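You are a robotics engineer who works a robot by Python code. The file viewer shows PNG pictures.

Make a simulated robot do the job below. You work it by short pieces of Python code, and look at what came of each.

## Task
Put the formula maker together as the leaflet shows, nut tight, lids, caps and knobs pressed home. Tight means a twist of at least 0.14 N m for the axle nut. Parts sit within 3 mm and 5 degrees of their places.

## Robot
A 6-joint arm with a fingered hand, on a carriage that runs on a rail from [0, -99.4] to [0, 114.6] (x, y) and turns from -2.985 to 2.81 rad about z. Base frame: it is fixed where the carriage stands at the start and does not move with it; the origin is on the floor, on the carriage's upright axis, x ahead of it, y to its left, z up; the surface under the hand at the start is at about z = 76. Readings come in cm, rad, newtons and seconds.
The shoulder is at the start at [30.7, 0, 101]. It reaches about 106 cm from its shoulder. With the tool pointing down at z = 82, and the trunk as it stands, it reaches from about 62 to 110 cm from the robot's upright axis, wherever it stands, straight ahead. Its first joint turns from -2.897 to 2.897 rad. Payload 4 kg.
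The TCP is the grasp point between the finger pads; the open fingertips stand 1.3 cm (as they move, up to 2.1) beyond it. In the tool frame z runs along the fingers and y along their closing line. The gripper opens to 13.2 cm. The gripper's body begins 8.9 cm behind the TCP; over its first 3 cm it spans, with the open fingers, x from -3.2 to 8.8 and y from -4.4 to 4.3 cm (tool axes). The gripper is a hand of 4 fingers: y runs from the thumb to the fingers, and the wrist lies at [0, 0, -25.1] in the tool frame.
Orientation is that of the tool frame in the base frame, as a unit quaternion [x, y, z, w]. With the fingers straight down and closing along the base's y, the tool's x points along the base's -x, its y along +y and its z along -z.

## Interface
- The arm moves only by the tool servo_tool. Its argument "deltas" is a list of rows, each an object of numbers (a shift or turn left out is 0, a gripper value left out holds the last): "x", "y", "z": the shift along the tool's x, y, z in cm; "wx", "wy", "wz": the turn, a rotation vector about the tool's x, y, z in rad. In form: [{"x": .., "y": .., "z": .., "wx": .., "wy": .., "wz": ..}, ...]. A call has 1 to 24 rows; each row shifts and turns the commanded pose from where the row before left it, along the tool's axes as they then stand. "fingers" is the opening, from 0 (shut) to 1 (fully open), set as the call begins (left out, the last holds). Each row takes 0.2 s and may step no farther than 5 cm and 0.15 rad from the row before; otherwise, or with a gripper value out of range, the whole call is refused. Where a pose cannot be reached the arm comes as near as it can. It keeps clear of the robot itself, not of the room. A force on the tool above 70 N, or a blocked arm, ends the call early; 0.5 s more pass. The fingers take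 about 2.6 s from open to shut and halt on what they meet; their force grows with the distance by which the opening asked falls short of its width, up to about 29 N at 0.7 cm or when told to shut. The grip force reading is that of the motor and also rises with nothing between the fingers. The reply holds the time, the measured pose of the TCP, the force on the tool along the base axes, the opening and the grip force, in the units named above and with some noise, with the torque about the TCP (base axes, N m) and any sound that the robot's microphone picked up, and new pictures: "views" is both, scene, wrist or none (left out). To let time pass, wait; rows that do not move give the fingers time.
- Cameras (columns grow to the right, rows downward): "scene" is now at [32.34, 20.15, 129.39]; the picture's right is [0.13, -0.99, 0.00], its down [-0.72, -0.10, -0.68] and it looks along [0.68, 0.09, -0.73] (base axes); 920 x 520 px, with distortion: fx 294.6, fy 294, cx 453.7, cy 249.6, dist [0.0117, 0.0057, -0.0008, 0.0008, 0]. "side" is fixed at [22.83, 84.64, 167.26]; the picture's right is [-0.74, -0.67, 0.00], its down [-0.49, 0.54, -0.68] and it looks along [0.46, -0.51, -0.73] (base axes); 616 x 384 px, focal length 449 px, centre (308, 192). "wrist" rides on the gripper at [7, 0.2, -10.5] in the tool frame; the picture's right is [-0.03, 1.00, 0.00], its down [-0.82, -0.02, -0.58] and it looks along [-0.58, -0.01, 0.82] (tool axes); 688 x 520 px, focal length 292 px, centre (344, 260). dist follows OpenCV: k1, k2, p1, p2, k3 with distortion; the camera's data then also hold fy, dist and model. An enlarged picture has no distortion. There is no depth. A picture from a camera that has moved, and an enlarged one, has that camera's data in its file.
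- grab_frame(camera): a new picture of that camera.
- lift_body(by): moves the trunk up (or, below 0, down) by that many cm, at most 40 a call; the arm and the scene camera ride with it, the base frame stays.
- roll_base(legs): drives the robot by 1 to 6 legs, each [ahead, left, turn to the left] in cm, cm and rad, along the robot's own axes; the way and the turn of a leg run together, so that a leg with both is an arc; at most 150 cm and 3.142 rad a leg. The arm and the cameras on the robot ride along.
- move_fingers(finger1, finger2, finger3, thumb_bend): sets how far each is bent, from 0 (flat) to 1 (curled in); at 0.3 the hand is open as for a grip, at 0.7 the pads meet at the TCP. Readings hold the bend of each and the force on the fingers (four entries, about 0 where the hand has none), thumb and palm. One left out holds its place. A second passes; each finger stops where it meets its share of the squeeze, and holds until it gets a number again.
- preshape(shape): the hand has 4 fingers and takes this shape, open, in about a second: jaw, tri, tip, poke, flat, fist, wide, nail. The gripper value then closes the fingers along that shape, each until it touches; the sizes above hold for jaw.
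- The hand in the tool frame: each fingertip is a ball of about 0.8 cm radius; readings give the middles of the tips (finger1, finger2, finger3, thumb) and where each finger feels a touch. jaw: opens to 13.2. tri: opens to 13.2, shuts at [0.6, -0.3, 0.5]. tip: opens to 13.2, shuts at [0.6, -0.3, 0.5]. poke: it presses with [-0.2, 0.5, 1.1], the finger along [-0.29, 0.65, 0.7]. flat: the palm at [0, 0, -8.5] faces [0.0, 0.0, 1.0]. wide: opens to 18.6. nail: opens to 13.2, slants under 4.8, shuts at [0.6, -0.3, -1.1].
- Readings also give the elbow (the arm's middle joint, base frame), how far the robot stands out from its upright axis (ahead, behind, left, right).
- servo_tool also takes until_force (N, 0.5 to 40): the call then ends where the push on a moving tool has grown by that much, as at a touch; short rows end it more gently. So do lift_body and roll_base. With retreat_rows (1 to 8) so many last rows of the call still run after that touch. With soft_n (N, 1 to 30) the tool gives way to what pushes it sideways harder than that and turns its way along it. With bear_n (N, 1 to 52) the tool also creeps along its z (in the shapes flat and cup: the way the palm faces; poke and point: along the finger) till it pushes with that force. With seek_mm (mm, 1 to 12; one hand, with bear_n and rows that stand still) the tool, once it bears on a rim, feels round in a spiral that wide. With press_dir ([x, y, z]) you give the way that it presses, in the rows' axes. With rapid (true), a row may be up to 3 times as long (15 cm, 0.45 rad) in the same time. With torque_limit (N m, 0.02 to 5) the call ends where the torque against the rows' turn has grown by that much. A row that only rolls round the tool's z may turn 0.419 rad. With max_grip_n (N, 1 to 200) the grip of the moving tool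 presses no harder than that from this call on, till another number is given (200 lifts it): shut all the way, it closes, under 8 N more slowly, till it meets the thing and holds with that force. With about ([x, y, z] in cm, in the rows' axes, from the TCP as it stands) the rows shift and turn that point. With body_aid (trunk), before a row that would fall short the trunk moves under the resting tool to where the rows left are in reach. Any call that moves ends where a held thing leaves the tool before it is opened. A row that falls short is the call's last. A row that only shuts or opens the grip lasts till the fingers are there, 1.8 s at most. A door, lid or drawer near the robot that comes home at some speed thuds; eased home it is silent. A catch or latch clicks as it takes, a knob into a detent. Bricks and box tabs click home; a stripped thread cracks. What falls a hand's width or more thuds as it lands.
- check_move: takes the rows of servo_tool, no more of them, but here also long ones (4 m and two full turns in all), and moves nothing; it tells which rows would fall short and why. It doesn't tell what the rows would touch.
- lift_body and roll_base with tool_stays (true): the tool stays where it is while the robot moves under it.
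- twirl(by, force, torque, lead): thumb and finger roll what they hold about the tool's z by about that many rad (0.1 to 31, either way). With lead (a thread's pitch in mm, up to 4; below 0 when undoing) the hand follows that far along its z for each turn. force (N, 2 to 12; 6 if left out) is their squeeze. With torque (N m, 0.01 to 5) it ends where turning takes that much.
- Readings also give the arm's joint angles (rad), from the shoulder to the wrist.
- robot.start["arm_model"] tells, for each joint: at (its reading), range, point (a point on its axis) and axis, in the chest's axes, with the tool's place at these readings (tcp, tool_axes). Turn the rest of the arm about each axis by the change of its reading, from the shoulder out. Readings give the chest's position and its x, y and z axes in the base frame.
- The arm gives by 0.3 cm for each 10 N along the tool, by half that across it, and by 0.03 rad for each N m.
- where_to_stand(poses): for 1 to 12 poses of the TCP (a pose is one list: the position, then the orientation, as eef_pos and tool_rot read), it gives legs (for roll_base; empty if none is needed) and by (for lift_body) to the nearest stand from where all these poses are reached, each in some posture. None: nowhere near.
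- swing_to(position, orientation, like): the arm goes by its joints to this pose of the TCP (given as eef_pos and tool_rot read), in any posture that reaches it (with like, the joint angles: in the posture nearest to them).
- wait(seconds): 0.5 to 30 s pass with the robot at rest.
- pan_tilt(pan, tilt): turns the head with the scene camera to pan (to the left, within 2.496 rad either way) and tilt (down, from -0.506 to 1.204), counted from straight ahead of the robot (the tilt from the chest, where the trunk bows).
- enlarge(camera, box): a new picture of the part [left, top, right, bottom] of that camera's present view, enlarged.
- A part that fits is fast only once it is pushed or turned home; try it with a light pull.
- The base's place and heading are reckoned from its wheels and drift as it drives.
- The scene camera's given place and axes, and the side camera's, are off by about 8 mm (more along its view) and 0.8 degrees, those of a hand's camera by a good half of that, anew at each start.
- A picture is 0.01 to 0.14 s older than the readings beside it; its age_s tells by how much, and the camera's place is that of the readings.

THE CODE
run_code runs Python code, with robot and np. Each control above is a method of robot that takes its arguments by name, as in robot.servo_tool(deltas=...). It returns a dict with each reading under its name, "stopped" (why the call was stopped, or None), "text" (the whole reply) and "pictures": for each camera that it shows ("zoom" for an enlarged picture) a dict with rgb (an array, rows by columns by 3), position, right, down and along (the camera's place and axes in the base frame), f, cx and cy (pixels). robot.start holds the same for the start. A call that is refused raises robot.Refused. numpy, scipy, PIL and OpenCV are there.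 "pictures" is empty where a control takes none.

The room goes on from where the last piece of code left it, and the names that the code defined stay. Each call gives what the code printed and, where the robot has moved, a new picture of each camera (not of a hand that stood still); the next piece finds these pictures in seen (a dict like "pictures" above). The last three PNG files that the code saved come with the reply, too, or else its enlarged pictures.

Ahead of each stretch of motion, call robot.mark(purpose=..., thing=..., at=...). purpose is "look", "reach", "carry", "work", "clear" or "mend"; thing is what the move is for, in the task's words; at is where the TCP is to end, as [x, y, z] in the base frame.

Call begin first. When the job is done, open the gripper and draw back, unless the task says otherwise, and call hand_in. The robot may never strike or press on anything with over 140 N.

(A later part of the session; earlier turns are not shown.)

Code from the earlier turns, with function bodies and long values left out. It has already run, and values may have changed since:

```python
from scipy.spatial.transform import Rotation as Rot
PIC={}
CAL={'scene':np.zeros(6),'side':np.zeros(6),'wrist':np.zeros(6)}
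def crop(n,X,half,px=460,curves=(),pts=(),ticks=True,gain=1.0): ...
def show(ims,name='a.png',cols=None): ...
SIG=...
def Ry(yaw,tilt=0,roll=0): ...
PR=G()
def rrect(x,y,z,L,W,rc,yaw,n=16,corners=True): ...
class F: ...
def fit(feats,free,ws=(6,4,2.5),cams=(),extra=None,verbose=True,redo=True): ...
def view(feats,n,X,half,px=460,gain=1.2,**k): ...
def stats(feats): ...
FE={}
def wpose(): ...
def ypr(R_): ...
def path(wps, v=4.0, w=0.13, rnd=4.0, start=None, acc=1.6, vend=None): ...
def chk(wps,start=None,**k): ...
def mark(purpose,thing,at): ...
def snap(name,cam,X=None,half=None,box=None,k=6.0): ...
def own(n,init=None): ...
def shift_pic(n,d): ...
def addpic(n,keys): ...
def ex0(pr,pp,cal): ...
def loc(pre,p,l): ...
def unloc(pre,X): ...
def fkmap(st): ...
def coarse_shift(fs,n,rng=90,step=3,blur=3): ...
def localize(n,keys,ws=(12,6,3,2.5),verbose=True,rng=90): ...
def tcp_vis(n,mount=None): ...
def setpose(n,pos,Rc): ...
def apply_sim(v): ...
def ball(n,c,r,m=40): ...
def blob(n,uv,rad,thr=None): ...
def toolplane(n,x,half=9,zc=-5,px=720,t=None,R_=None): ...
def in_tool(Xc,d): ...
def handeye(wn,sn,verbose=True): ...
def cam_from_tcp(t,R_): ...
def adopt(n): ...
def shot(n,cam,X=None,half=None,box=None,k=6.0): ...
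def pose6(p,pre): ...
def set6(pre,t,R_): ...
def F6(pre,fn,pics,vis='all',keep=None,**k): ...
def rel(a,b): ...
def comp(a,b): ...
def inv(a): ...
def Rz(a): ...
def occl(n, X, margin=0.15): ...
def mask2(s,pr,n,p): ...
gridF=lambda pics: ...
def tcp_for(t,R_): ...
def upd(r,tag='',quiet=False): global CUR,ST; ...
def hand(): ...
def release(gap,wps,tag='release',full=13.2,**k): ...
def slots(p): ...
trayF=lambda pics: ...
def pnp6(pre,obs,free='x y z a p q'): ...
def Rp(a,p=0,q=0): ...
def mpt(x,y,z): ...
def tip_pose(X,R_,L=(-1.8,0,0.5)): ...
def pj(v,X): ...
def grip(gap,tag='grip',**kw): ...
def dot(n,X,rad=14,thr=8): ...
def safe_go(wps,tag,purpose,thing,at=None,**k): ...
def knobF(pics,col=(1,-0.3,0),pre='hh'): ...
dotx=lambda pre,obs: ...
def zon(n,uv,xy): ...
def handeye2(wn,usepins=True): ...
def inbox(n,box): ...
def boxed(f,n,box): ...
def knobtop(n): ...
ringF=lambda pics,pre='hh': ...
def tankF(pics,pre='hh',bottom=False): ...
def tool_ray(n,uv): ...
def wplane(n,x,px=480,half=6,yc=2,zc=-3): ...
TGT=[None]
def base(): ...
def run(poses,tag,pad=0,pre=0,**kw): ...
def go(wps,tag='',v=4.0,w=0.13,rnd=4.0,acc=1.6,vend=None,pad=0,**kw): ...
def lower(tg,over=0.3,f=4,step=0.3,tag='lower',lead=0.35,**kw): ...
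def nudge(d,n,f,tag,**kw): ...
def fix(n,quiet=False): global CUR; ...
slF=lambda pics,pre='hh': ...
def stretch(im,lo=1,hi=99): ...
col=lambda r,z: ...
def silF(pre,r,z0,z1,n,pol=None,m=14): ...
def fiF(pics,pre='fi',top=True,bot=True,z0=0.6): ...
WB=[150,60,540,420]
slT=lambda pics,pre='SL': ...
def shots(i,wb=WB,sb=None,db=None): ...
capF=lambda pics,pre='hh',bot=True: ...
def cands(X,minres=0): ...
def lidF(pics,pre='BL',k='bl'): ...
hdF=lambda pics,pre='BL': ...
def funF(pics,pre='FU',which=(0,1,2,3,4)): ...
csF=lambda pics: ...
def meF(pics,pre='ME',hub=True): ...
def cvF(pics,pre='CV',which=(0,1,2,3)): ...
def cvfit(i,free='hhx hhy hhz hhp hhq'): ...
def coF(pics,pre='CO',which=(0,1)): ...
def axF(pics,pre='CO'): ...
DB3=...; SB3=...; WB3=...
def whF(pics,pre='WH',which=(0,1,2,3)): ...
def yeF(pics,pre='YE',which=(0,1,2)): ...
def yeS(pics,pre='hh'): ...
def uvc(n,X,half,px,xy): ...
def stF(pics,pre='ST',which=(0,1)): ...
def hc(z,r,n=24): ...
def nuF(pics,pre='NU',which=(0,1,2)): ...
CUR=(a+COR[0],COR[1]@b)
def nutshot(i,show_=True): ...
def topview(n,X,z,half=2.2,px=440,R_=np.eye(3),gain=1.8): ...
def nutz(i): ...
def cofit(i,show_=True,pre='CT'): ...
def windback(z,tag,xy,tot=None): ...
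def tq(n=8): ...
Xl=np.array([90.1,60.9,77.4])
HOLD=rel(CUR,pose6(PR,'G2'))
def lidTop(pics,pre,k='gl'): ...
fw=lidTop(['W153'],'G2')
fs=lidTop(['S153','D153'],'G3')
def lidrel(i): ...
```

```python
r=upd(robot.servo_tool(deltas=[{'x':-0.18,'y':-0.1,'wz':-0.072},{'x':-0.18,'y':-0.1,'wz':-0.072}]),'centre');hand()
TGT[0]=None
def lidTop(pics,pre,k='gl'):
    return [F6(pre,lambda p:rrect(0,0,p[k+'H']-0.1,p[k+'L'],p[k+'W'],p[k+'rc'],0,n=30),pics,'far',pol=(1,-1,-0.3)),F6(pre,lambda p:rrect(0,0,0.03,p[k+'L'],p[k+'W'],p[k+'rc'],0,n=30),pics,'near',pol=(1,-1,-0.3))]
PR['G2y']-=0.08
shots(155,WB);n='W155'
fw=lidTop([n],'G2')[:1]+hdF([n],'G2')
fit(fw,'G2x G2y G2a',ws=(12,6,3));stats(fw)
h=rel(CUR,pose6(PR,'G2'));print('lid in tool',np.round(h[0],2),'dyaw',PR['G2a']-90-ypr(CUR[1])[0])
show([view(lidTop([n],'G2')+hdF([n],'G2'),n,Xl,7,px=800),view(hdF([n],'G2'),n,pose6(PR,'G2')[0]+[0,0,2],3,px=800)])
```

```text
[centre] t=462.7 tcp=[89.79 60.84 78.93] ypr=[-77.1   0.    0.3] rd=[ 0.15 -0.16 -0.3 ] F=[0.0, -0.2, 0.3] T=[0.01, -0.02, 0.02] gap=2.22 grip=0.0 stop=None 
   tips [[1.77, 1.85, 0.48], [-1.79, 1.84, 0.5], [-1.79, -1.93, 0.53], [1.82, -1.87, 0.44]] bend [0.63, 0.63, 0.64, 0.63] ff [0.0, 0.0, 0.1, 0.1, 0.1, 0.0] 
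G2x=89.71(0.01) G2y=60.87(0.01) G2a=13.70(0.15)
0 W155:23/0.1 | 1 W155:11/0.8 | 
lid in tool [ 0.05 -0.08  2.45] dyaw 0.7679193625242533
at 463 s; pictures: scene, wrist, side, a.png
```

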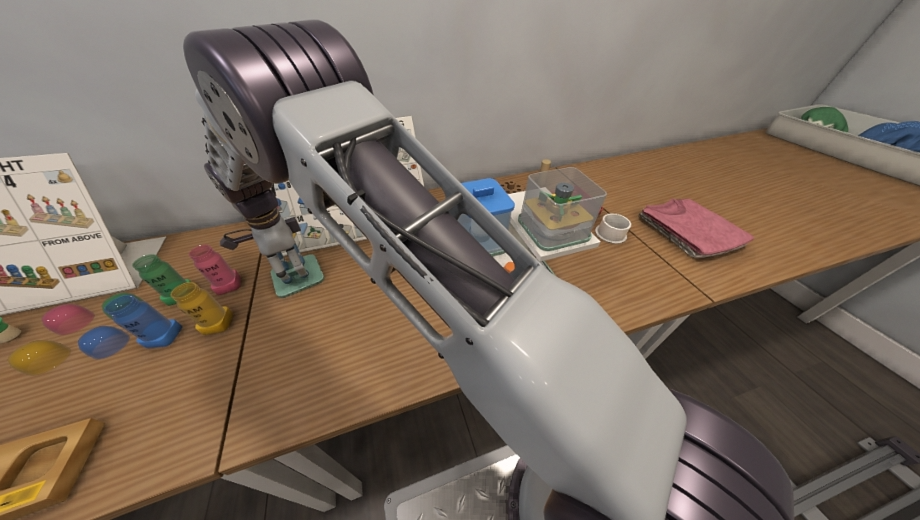

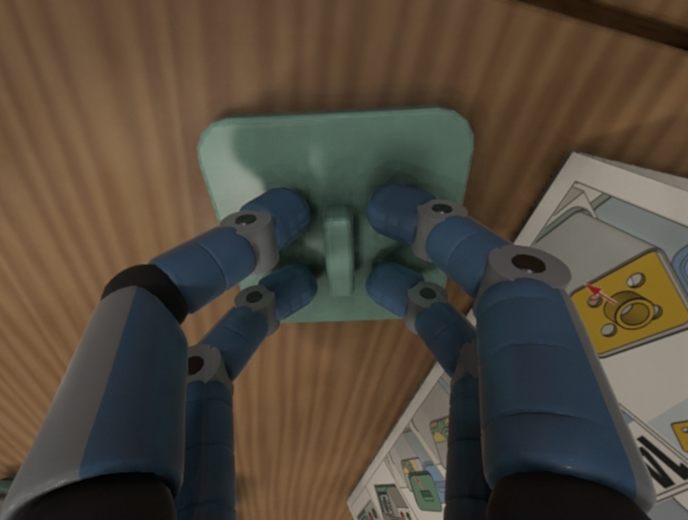

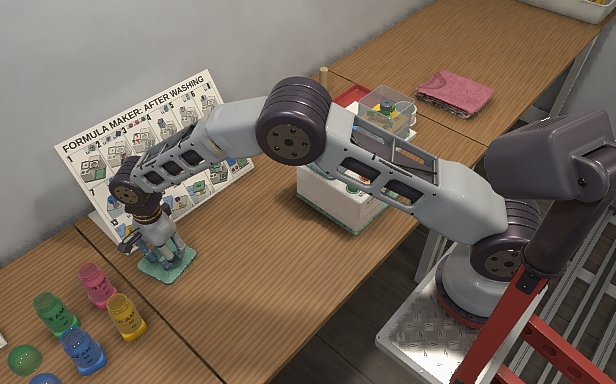

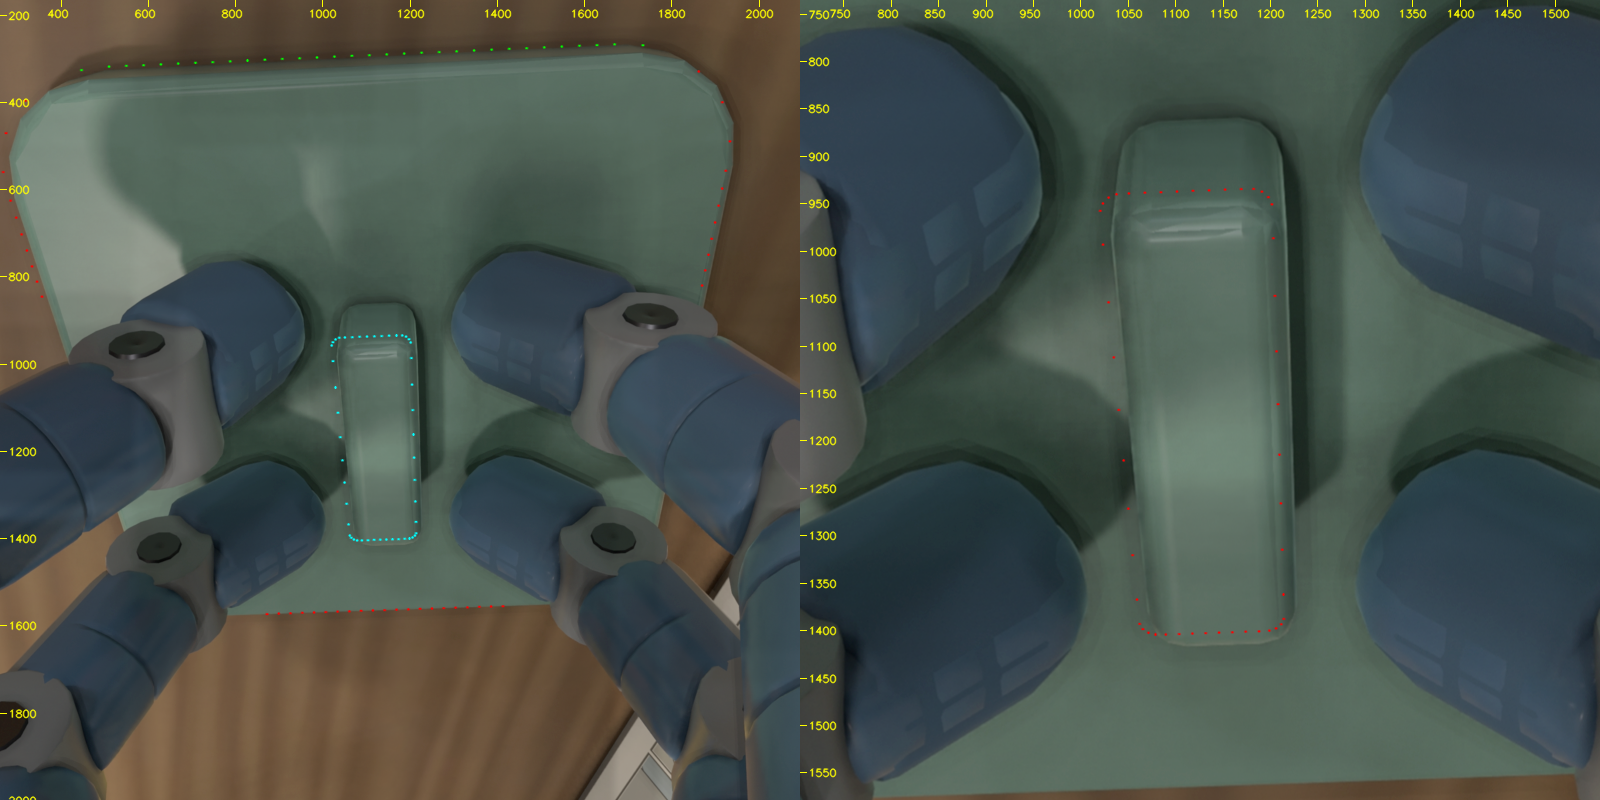

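```python
c=[(n,PIC[n]['state']['tag'],PIC[n]['state']['eef_pos']) for n in PIC if n[0]=='W' and 'state' in PIC[n] and abs(PIC[n]['state']['eef_pos'][0]-83.2)<0.3 and abs(PIC[n]['state']['eef_pos'][1]-32.3)<0.4];print(c)
def toolcrop(n,half=3.2,px=560):
    t,R_=tcp_vis(n);X=t+R_@np.array([0,0,0.3])
    pts=np.array([[x,y,z] for x in(-1.8,0,1.8) for y in(-0.58,0.58) for z in (0.0,)])@R_.T+t
    return crop(n,X,half,px=px,curves=[pts],gain=1.3)
show([toolcrop(n) for n,_,_ in c if _!=0][-2:]+[toolcrop('W155')])
```

```text
[('W70', 'to lid', [83.06, 32.22, 82.15]), ('W71', 'down', [83.24, 32.32, 78.52]), ('W72', 'grip', [83.24, 32.31, 78.53])]
at 463 s; pictures: a.png
```

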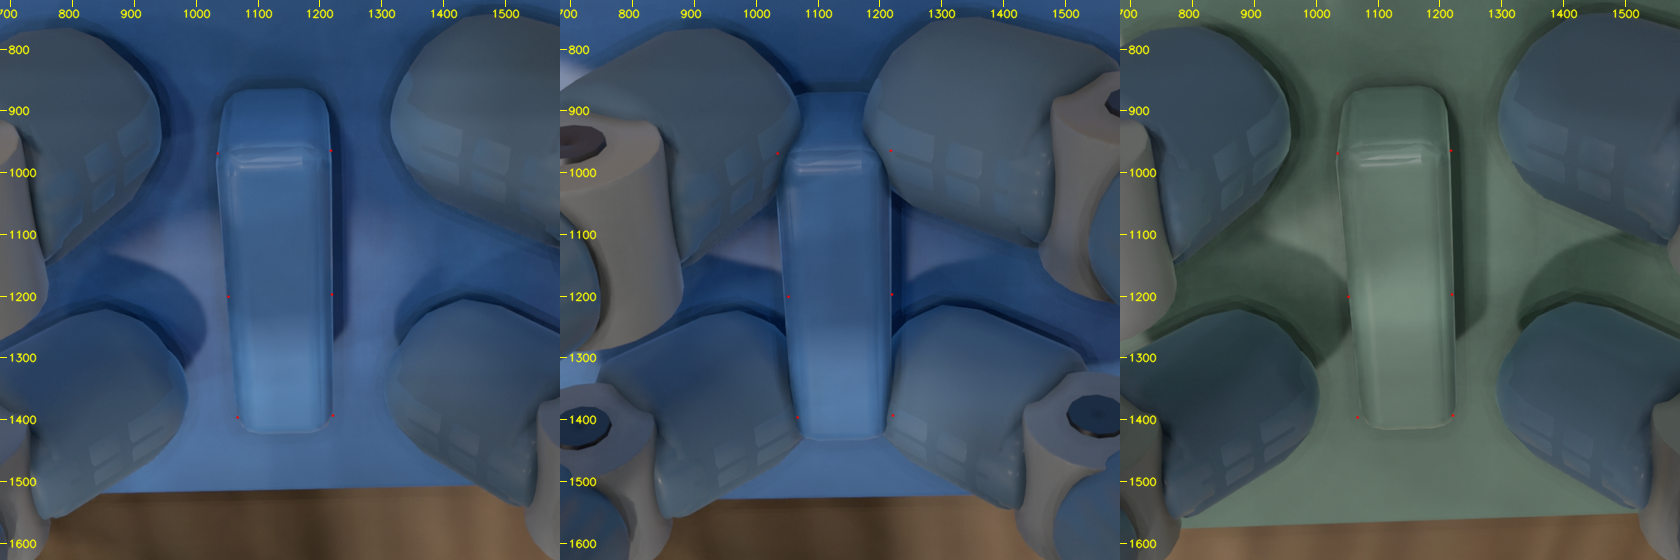

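```python
r=upd(robot.servo_tool(deltas=[{'x':0.0}],fingers=0.45/13.2,max_grip_n=16),'grip');hand()
TGT[0]=None
shots(156,WB);n='W156'
PR['G2y']-=0.08;PR['G2x']+=0.07
fw=lidTop([n],'G2')[:1]
fit(fw,'G2x G2y G2a',ws=(12,6,3));stats(fw)
h=rel(CUR,pose6(PR,'G2'));print('lid in tool',np.round(h[0],2),'dyaw',PR['G2a']-90-ypr(CUR[1])[0])
show([view(lidTop([n],'G2')+hdF([n],'G2'),n,Xl,7,px=560),toolcrop(n)])
```

```text
[grip] t=463.9 tcp=[89.75 60.81 78.93] ypr=[-77.1  -0.    0.2] rd=[ 0.19 -0.15 -0.31] F=[0.0, 0.3, -0.6] T=[-0.03, 0.02, -0.05] gap=0.85 grip=11.6 stop=None mean force: [-0.03, 0.11, 0.17]
   tips [[1.78, 0.72, 0.38], [-1.83, 1.27, 0.34], [-1.86, -1.13, 0.47], [1.95, -0.93, 0.37]] bend [0.71, 0.68, 0.69, 0.68] ff [10.0, 11.1, 11.7, 0.0, 11.3, 0.0] [[1.88, 0.28, 0.33], [-1.94, 0.62, 0.39], [-1.74, -0.59, 0.4], [1.6, -0.85, 0.81]]
G2x=89.72(0.01) G2y=60.69(0.01) G2a=19.17(0.33)
0 W156:24/0.2 | 
lid in tool [-0.11 -0.06  2.45] dyaw 6.240746911585802
at 464 s; pictures: scene, wrist, side, a.png
```

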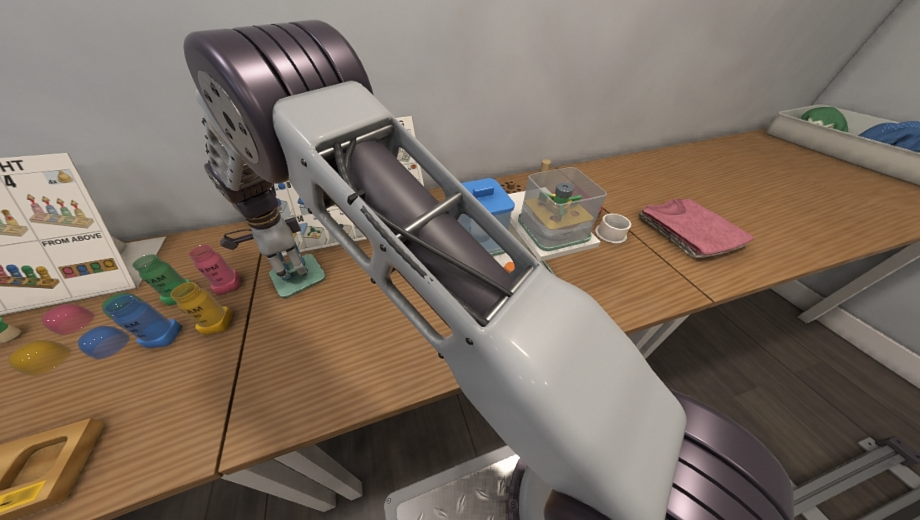

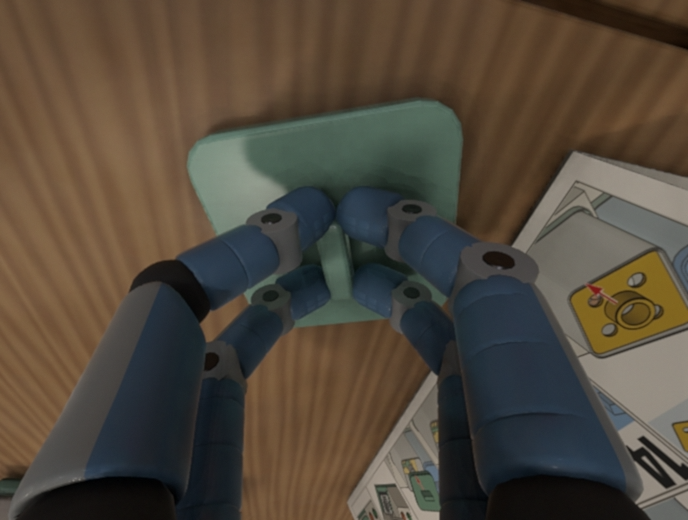

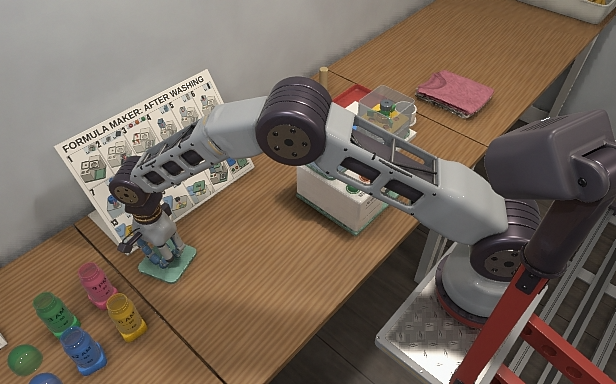

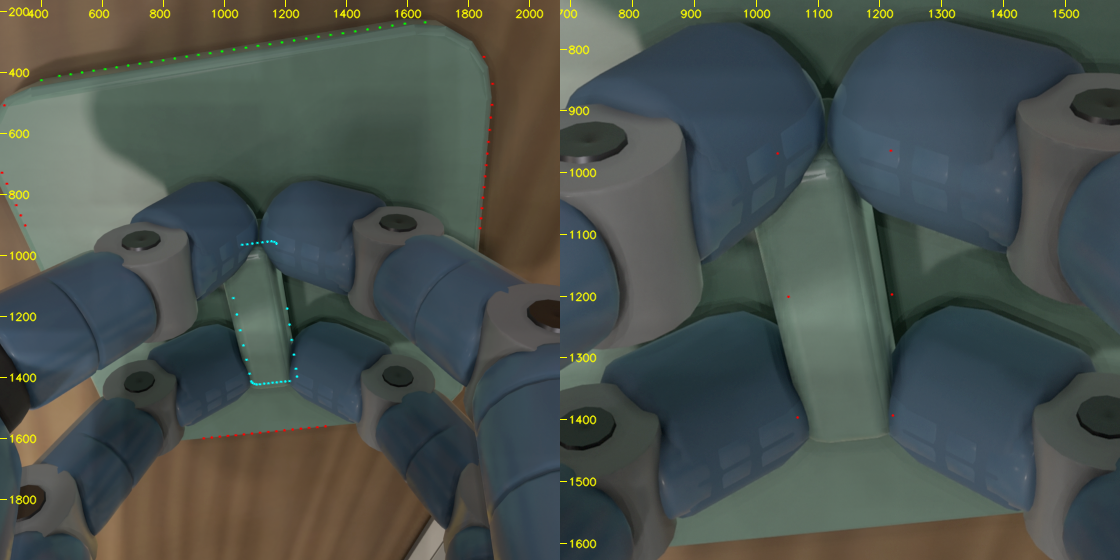

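```python
shot('S156','scene',box=[250,215,350,310]);shot('D156','side',box=[120,205,215,300]);SIG['D156']=SIG['D47']
fw=lidTop(['W156'],'G2')
fit(fw,'G2x G2y G2z G2a',ws=(8,5,3));stats(fw)
HOLD=rel(CUR,pose6(PR,'G2'));print(HOLD[0],PR['G2a']-90-ypr(CUR[1])[0])
Rl=Rot.from_euler('z',-0.4,degrees=True).as_matrix()
tg=tcp_for([67.75,7.05,106.25],Rl);print(tg[0],ypr(tg[1]))
p0,R0=CUR
wps=[(p0+np.array([-0.3,-0.3,6.0]),R0),(np.array([76.5,33,110.0]),Ry(-88)),(tg[0]+np.array([0.3,1.0,2.2]),tg[1]),tg]
poses=path(wps,3.6,0.13,[3,10,2])
for p,R_ in poses: print(np.round(p-[0,0,2.4],1),end=' ')
show([view(fw,'W156',Xl,7,px=600)])
```

```text
G2x=89.71(0.01) G2y=60.74(0.00) G2z=76.51(0.01) G2a=19.89(0.05)
0 W156:27/0.4 | 1 W156:30/0.1 | 
[-0.057 -0.057  2.412] 6.960177319232528
[ 67.806   7.101 108.662] [-97.36   -0.025   0.19 ]
[89.7 60.8 77.5] [89.6 60.6 80. ] [89.  59.5 83.2] [87.9 57.1 85.6] [86.7 54.7 87.9] [85.5 52.2 90.1] [84.4 49.7 92.4] [83.2 47.3 94.6] [82.  44.8 96.9] [80.9 42.3 99.1] [ 79.7  39.9 101.4] [ 78.5  37.2 103.4] [ 77.3  34.4 105.2] [ 76.1  31.4 106.5] [ 74.9  28.2 107.4] [ 73.8  24.9 107.9] [ 72.6  21.5 108. ] [ 71.5  18.2 108.1] [ 70.4  14.8 108.2] [ 69.2  11.5 108.3] [ 68.3   8.6 108.2] [ 67.9   7.4 107. ] [ 67.8   7.1 106.3]
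at 464 s; pictures: a.png
```

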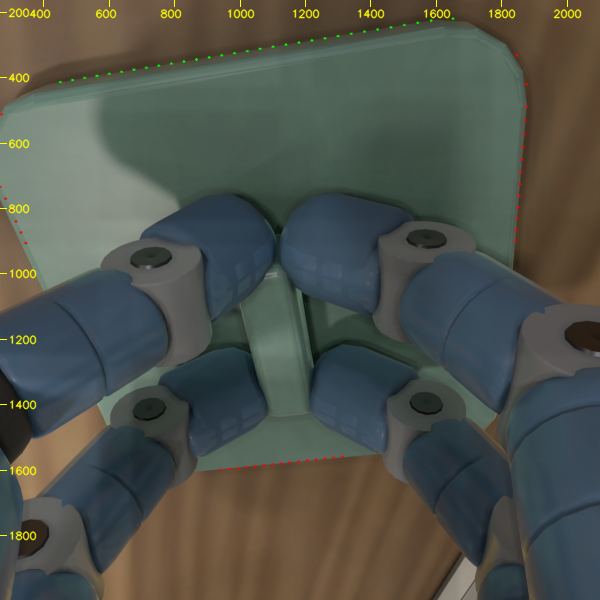

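```python
mark('carry','green lid',tg[0])
TGT[0]=None
r=go([(p0+np.array([-0.2,-0.3,3.5]),R0)],'lift',v=2.0,vend=1.0);hand()
shots(157,WB,[250,205,350,310],[120,195,215,300])
set6('hh',*comp(CUR,HOLD))
fw=lidTop(['W157'],'hh')
fit(fw,'hhx hhy hhz hha hhp hhq',ws=(10,6,3));stats(fw)
H2=rel(CUR,pose6(PR,'hh'));print(H2[0],PR['hha']-90-ypr(CUR[1])[0])
fs=lidTop(['S157','D157'],'hh')
Xh=pose6(PR,'hh')[0]+[0,0,1]
show([view(fw,'W157',Xh,7,px=600),view(fs,'S157',Xh,7,px=600),view(fs,'D157',Xh,7,px=600)])
```

```text
[lift] t=465.0 tcp=[89.61 60.4  82.19] ypr=[-77.1  -0.    0.2] rd=[ 0.21 -0.06 -0.16] F=[0.0, 0.1, 0.0] T=[0.01, -0.03, -0.01] gap=0.85 grip=11.3 stop=None 
   err [ 0.06 -0.11 -0.23]
   tips [[1.78, 0.72, 0.38], [-1.83, 1.27, 0.34], [-1.86, -1.13, 0.47], [1.95, -0.93, 0.37]] bend [0.71, 0.68, 0.69, 0.68] ff [7.0, 9.5, 9.7, 0.1, 8.8, 0.0] [[1.8, 0.05, 0.44], [-1.88, 0.6, 0.36], [-1.84, -0.56, 0.36], [1.65, -0.98, 0.53]]
hhx=89.54(0.01) hhy=60.34(0.00) hhz=79.88(0.01) hha=20.52(0.08) hhp=-2.17(0.38) hhq=1.00(0.08)
0 W157:33/0.0 | 1 W157:30/0.1 | 
[-0.041 -0.088  2.314] 7.595041169932287
at 465 s; pictures: scene, wrist, side, a.png
```

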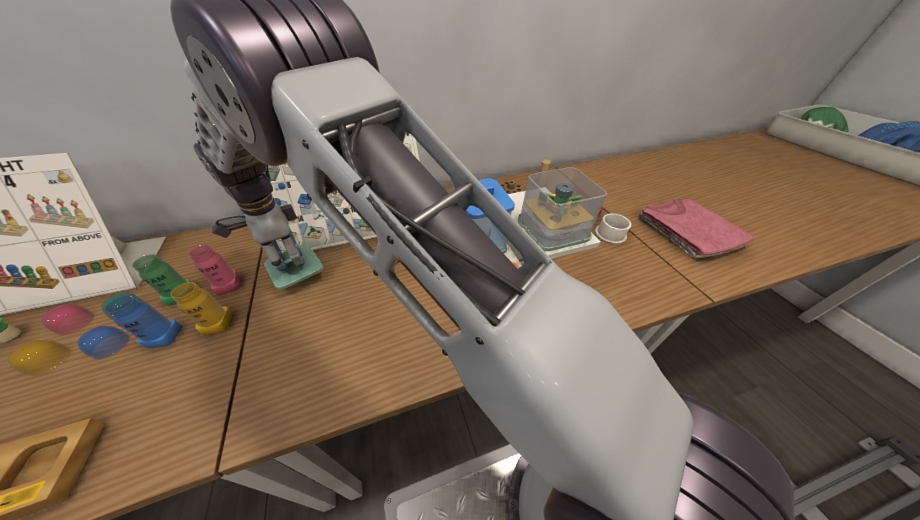

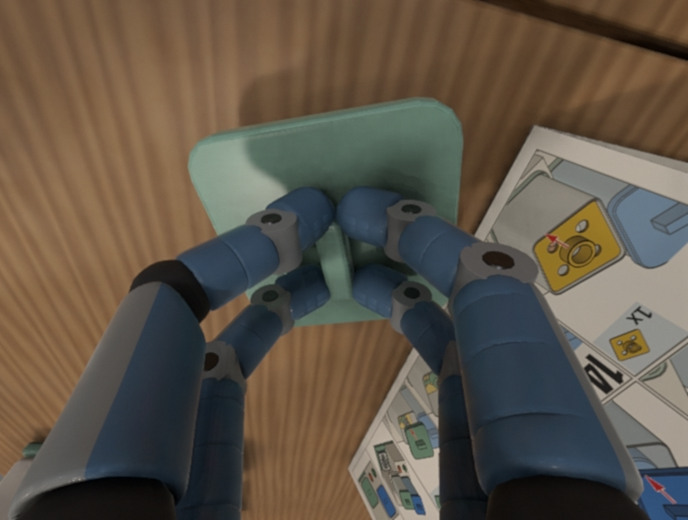

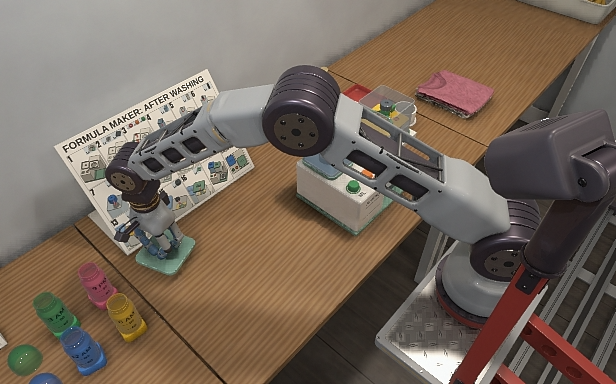

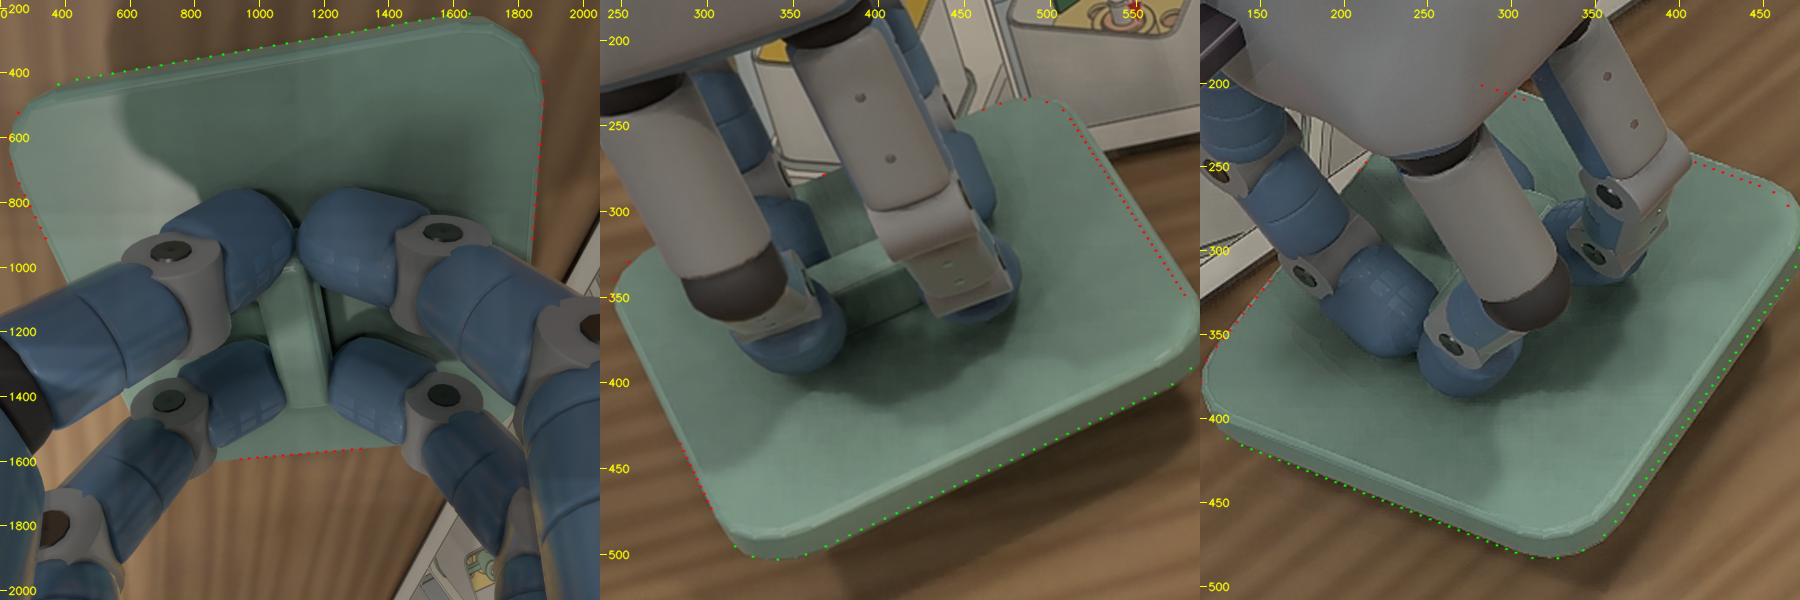

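```python
set6('G3',*pose6(PR,'hh'));fs=lidTop(['S157','D157'],'G3');fit(fs,'G3x G3y G3z G3a G3p G3q',ws=(8,5,3));stats(fs)
a=0.5*(PR['G3a']+PR['hha']);pp=0.6*PR['G3p']+0.4*PR['hhp'];qq=0.5*(PR['G3q']+PR['hhq']);print(a,pp,qq)
HOLD=rel(CUR,(pose6(PR,'hh')[0],Rot.from_euler('ZYX',[a,pp,qq],degrees=True).as_matrix()))
tg=tcp_for([67.75,7.05,106.25],Rl);print(tg[0],ypr(tg[1]))
if abs(pp)<3 and abs(qq)<3:
    wps=[(np.array([76.5,33,110.0]),Ry(-89)),(tg[0]+np.array([0.3,1.0,2.2]),tg[1]),tg]
    r=safe_go(wps,'carry','carry','green lid',v=3.6,rnd=[10,2]);hand()
    shots(158,WB3,SB3,DB3)
    set6('hh',*comp(CUR,HOLD))
    fs=lidTop(['W158','S158','D158'],'hh');fc=coF(['S158','D158'],'CT',(0,1))
    X=np.array([67.8,7,104])
    show([view(fs+fc,n,X,8.5,px=600) for n in ['W158','S158','D158']])
```

```text
G3x=89.39(0.03) G3y=60.26(0.02) G3z=80.00(0.03) G3a=20.54(0.22) G3p=-2.33(0.33) G3q=0.43(0.37)
0 S157:38/0.1 D157:23/2.4 | 1 S157:37/0.2 D157:67/0.1 | 
20.531036544660125 -2.263031811579122 0.7147572956883348
[ 67.927   7.109 108.559] [-97.998  -1.036  -1.958]
rows 22 margin 0.63
[carry] t=469.7 tcp=[ 68.43   7.16 108.79] ypr=[-97.7  -1.1  -2.2] rd=[ 0.17 -0.17 -0.31] F=[-0.7, -0.7, -0.1] T=[0.01, -0.01, -0.02] gap=0.87 grip=11.3 stop=None 
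   err [0.5  0.05 0.23]
   tips [[1.78, 0.72, 0.38], [-1.83, 1.27, 0.34], [-1.86, -1.13, 0.47], [1.95, -0.93, 0.37]] bend [0.71, 0.68, 0.69, 0.68] ff [7.3, 9.1, 9.3, 0.0, 9.3, 0.0] [[1.67, 0.19, 0.27], [-1.84, 0.75, 0.44], [-1.78, -0.62, 0.46], [1.51, -0.86, 0.68]]
at 470 s; pictures: scene, wrist, side, a.png
```

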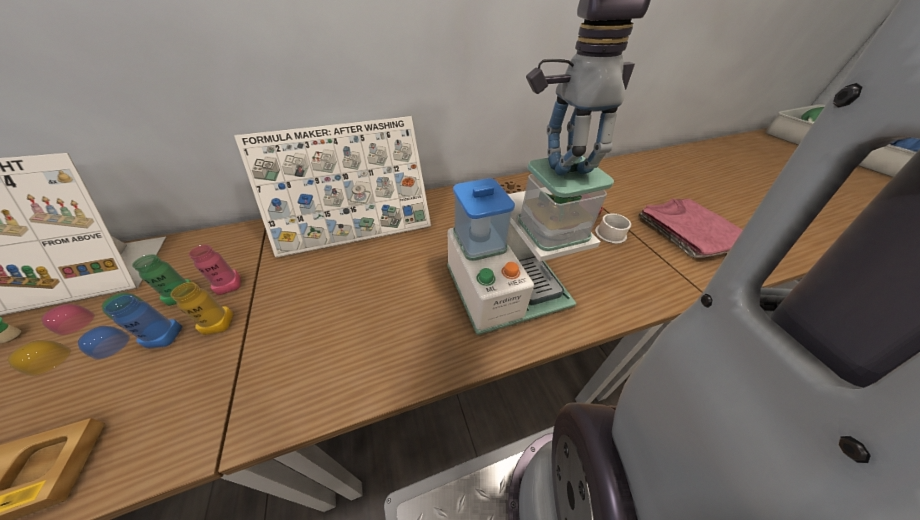

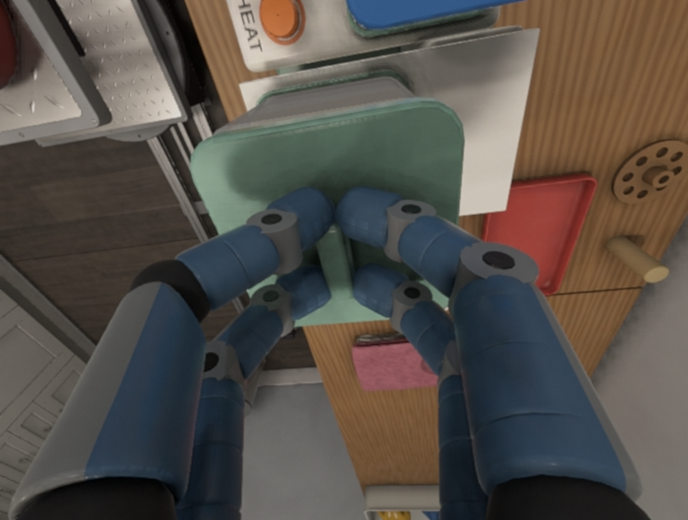

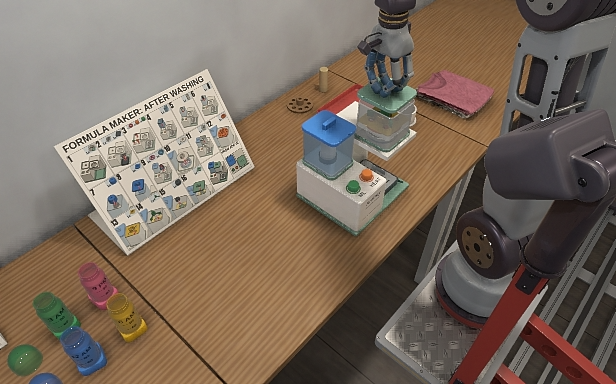

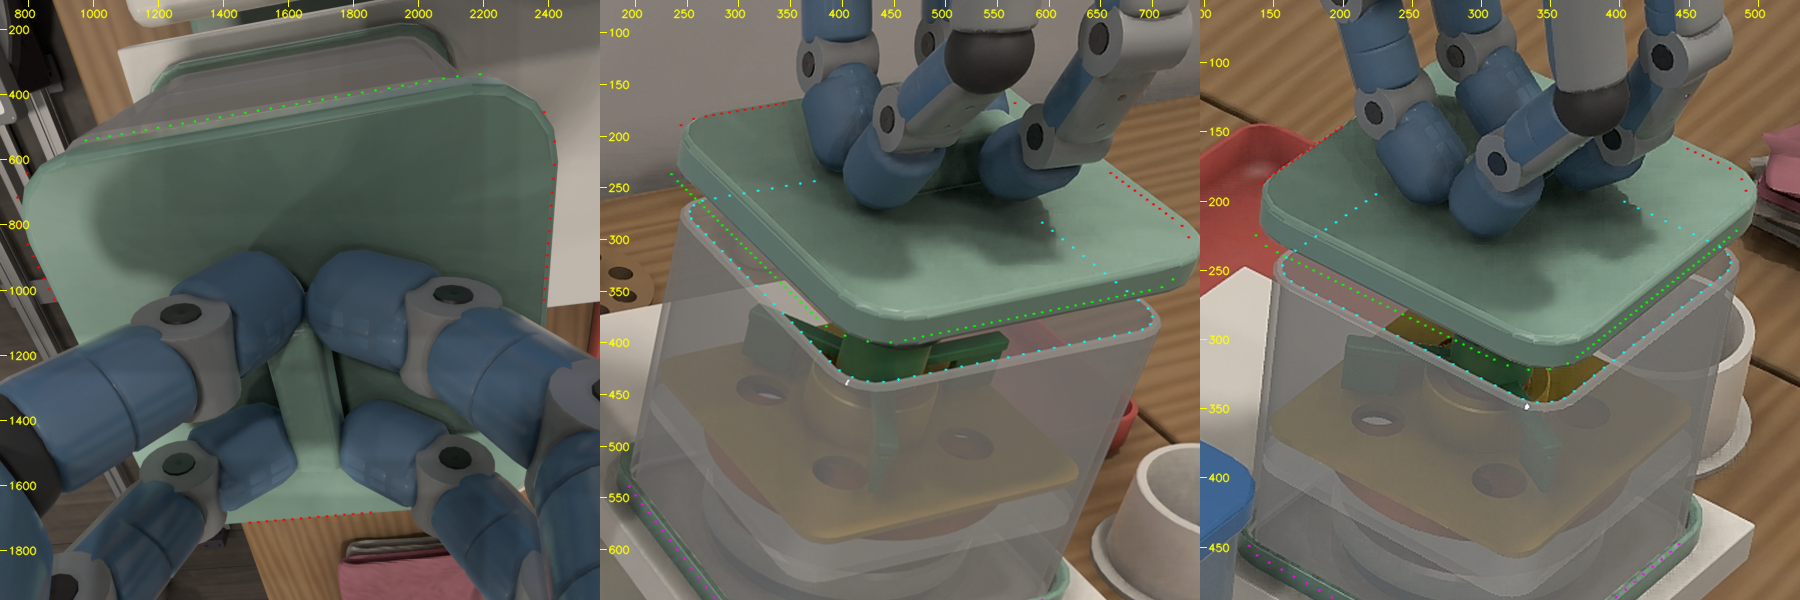

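```python
for n in ('S158','D158'): PIC[n]['occ']=True
PR['hhy']-=0.25
fs=lidTop(['S158','D158'],'hh')
for f in fs: f.pol=(1,-1,0)
fit(fs,'hhx hhy hhz hha hhp hhq',ws=(12,8,5,3));stats(fs)
fit(fs,'hhx hhy hhz hha hhp hhq glL glW glH glrc',ws=(4,3));stats(fs)
X=np.array([67.8,7,105.6])
show([view(fs,n,X,7.8,px=900) for n in ['S158','D158']])
```

```text
hhx=68.08(0.03) hhy=6.88(0.04) hhz=106.55(0.03) hha=0.43(0.25) hhp=-0.96(0.15) hhq=-0.02(0.13)
0 S158:29/0.3 D158:23/1.0 | 1 S158:66/0.3 D158:62/0.2 | 
hhx=68.15(0.04) hhy=6.80(0.05) hhz=106.53(0.05) hha=0.61(0.47) hhp=-0.85(0.45) hhq=0.46(0.43) glL=10.60(0.07) glW=10.71(0.21) glH=1.01(0.10) glrc=1.64(0.13)
0 S158:28/0.1 D158:23/0.1 | 1 S158:66/0.1 D158:63/0.1 |
at 470 s; pictures: a.png
```

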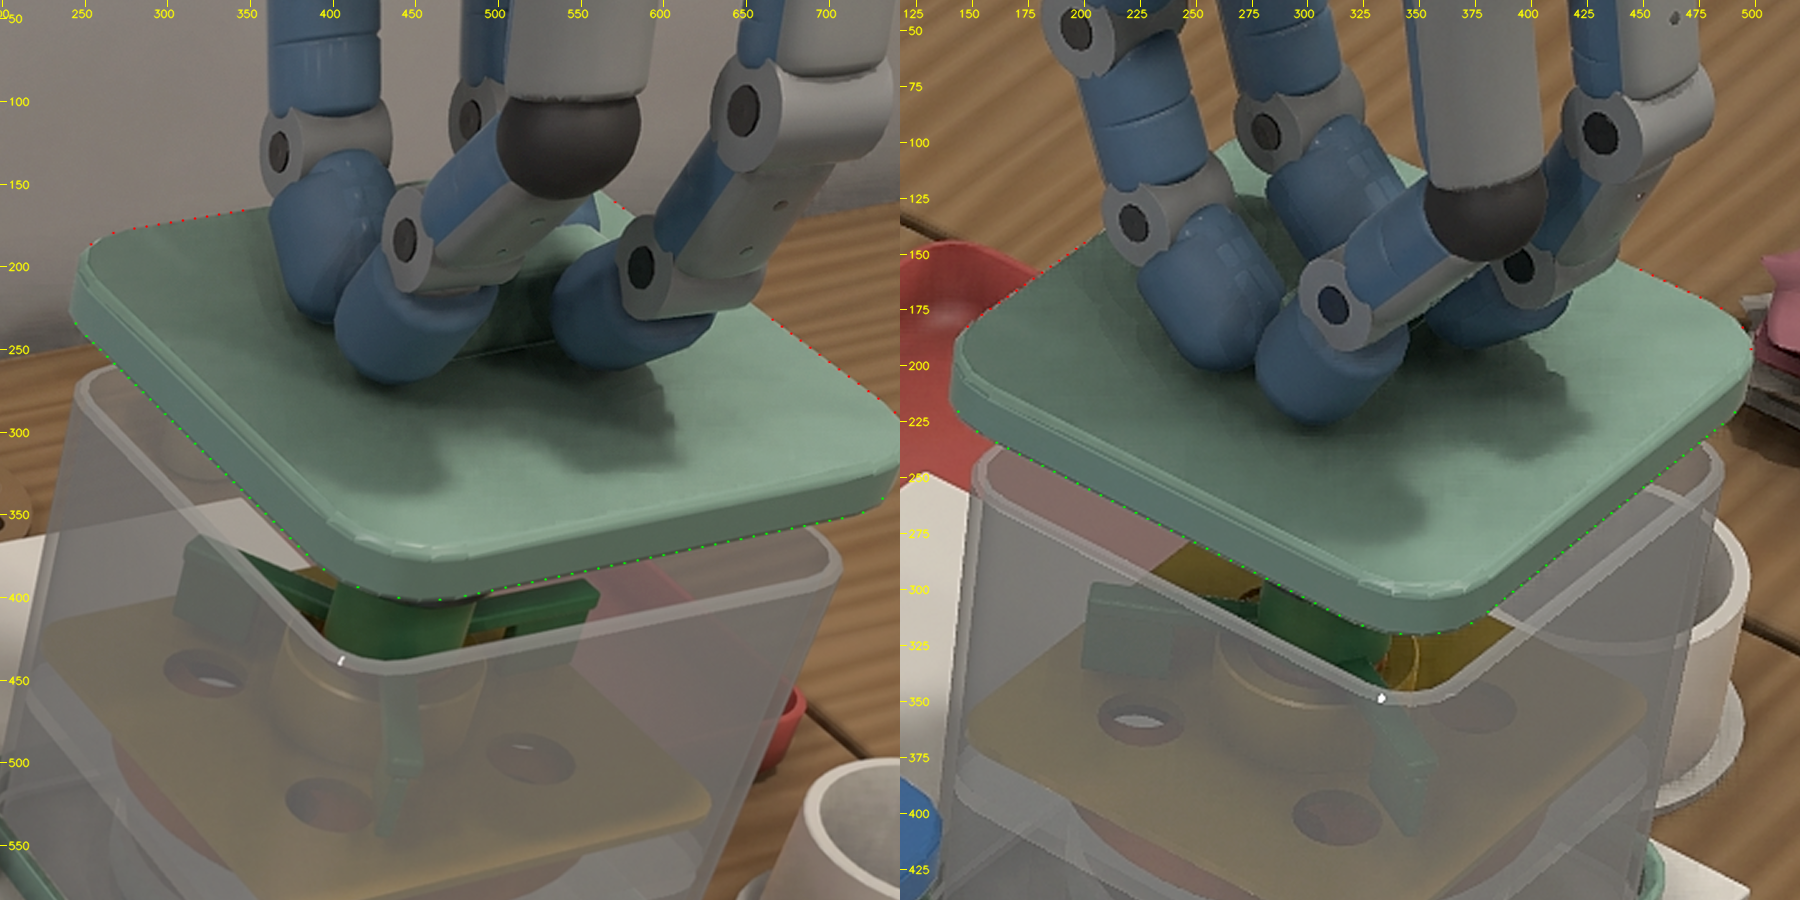

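```python
print(list(FE.keys()))
PIC['W158']['occ']=True
rim=F6('CT',lambda p:rrect(0,0,p.coH-0.02,p.coL,p.coW,p.corc,0,n=30),['W158'],'near')
seat=F(lambda p:rrect(p.csx,p.csy,p.csz,p.csL,p.csW,p.csrc,p.csa,n=30),['W158'],'all')
bot=F6('CT',lambda p:rrect(0,0,0,p.coL,p.coW,p.corc,0,n=30),['W158'],'near')
fw=lidTop(['W158'],'hh')
im=view([rim,seat,bot]+fw,'W158',[67.9,11.5,104.5],6.5,px=1100,gain=1.3)
show([im[150:850]])
```

```text
['rings', 'hole', 'cover', 'sleeve', 'wheel', 'yellow', 'tray', 'gk', 'ok', 'ring', 'nut', 'cap', 'funnel', 'mesh', 'cont', 'blid', 'glid', 'tseat', 'cseat', 'tank', 'grid0', 'pins', 'spig', 'TK', 'fi', 'SL', 'BL', 'FU', 'ME', 'CV', 'CO', 'WH', 'YE', 'ST', 'NU']
at 470 s; pictures: a.png
```

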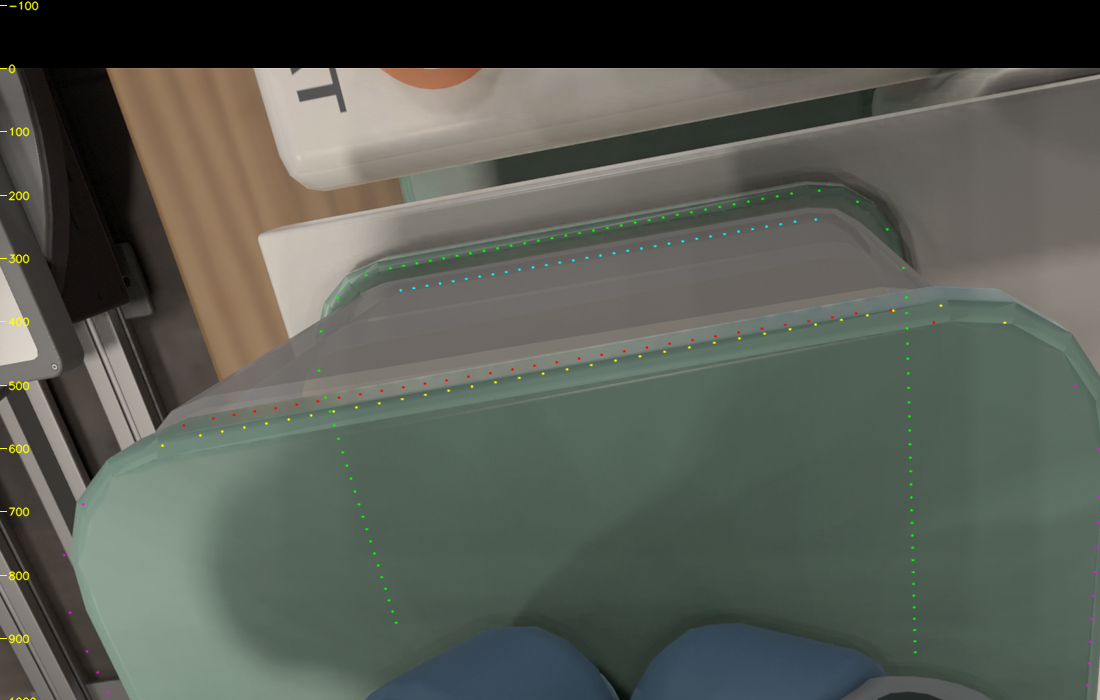

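```python
rim=F6('CT',lambda p:rrect(0,0,p.coH-0.02,p.coL,p.coW,p.corc,0,n=30),['W158'],'near',keep=lambda X:(X[:,1]>4.9)&(X[:,0]<2.5),pol=(-1,-1,-1))
seat=F(lambda p:rrect(p.csx,p.csy,p.csz,p.csL,p.csW,p.csrc,p.csa,n=30),['W158'],'all',keep=lambda X:X[:,1]>10.6,pol=(1,-0.8,0))
bot=F6('CT',lambda p:rrect(0,0,0,p.coL,p.coW,p.corc,0,n=30),['W158'],'near',pol=(-1,-0.3,-1))
CAL['W158'][:]=0
for it in range(2): fit([rim,seat,bot],[],ws=(30,15,8,4) if it==0 else (5,3),cams=('W158',))
stats([rim,seat,bot])
fw=lidTop(['W158'],'hh')
for f in fw: f.pol=(1,-1,0)
sq=lambda pr,pp,cal:[(pr.glL-pr.glW)*100]
fit(fs+fw+[rim,seat,bot],'hhx hhy hhz hha hhp hhq glL glW glH glrc',ws=(12,6,4,3),cams=('W158',),extra=sq);stats(fs+fw+[rim,seat,bot])
im=view([rim,seat,bot]+fw,'W158',[67.9,9,105.5],7,px=1100,gain=1.3)
show([im])
```

```text
W158 [ 0.016  0.069  0.085 -0.     0.001 -0.001] [0.045 0.035 0.088 0.001 0.001 0.001]

W158 [ 0.015  0.069  0.086 -0.     0.001 -0.001] [0.045 0.035 0.088 0.001 0.001 0.001]
0 W158:25/0.4 | 1 W158:31/0.9 | 2 W158:0/0.0 | 
hhx=68.16(0.03) hhy=6.79(0.03) hhz=106.48(0.02) hha=0.39(0.17) hhp=-0.62(0.20) hhq=0.24(0.19) glL=10.58(0.05) glW=10.58(0.05) glH=1.08(0.05) glrc=1.57(0.06)
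W158 [ 0.039  0.088  0.035 -0.     0.001 -0.001] [0.052 0.037 0.101 0.001 0.001 0.001]
0 S158:28/0.2 D158:23/0.2 | 1 S158:66/0.2 D158:63/0.1 | 2 W158:1/0.1 | 3 W158:9/0.1 | 4 W158:24/0.4 | 5 W158:33/0.7 | 6 W158:0/0.0 |
at 470 s; pictures: a.png
```

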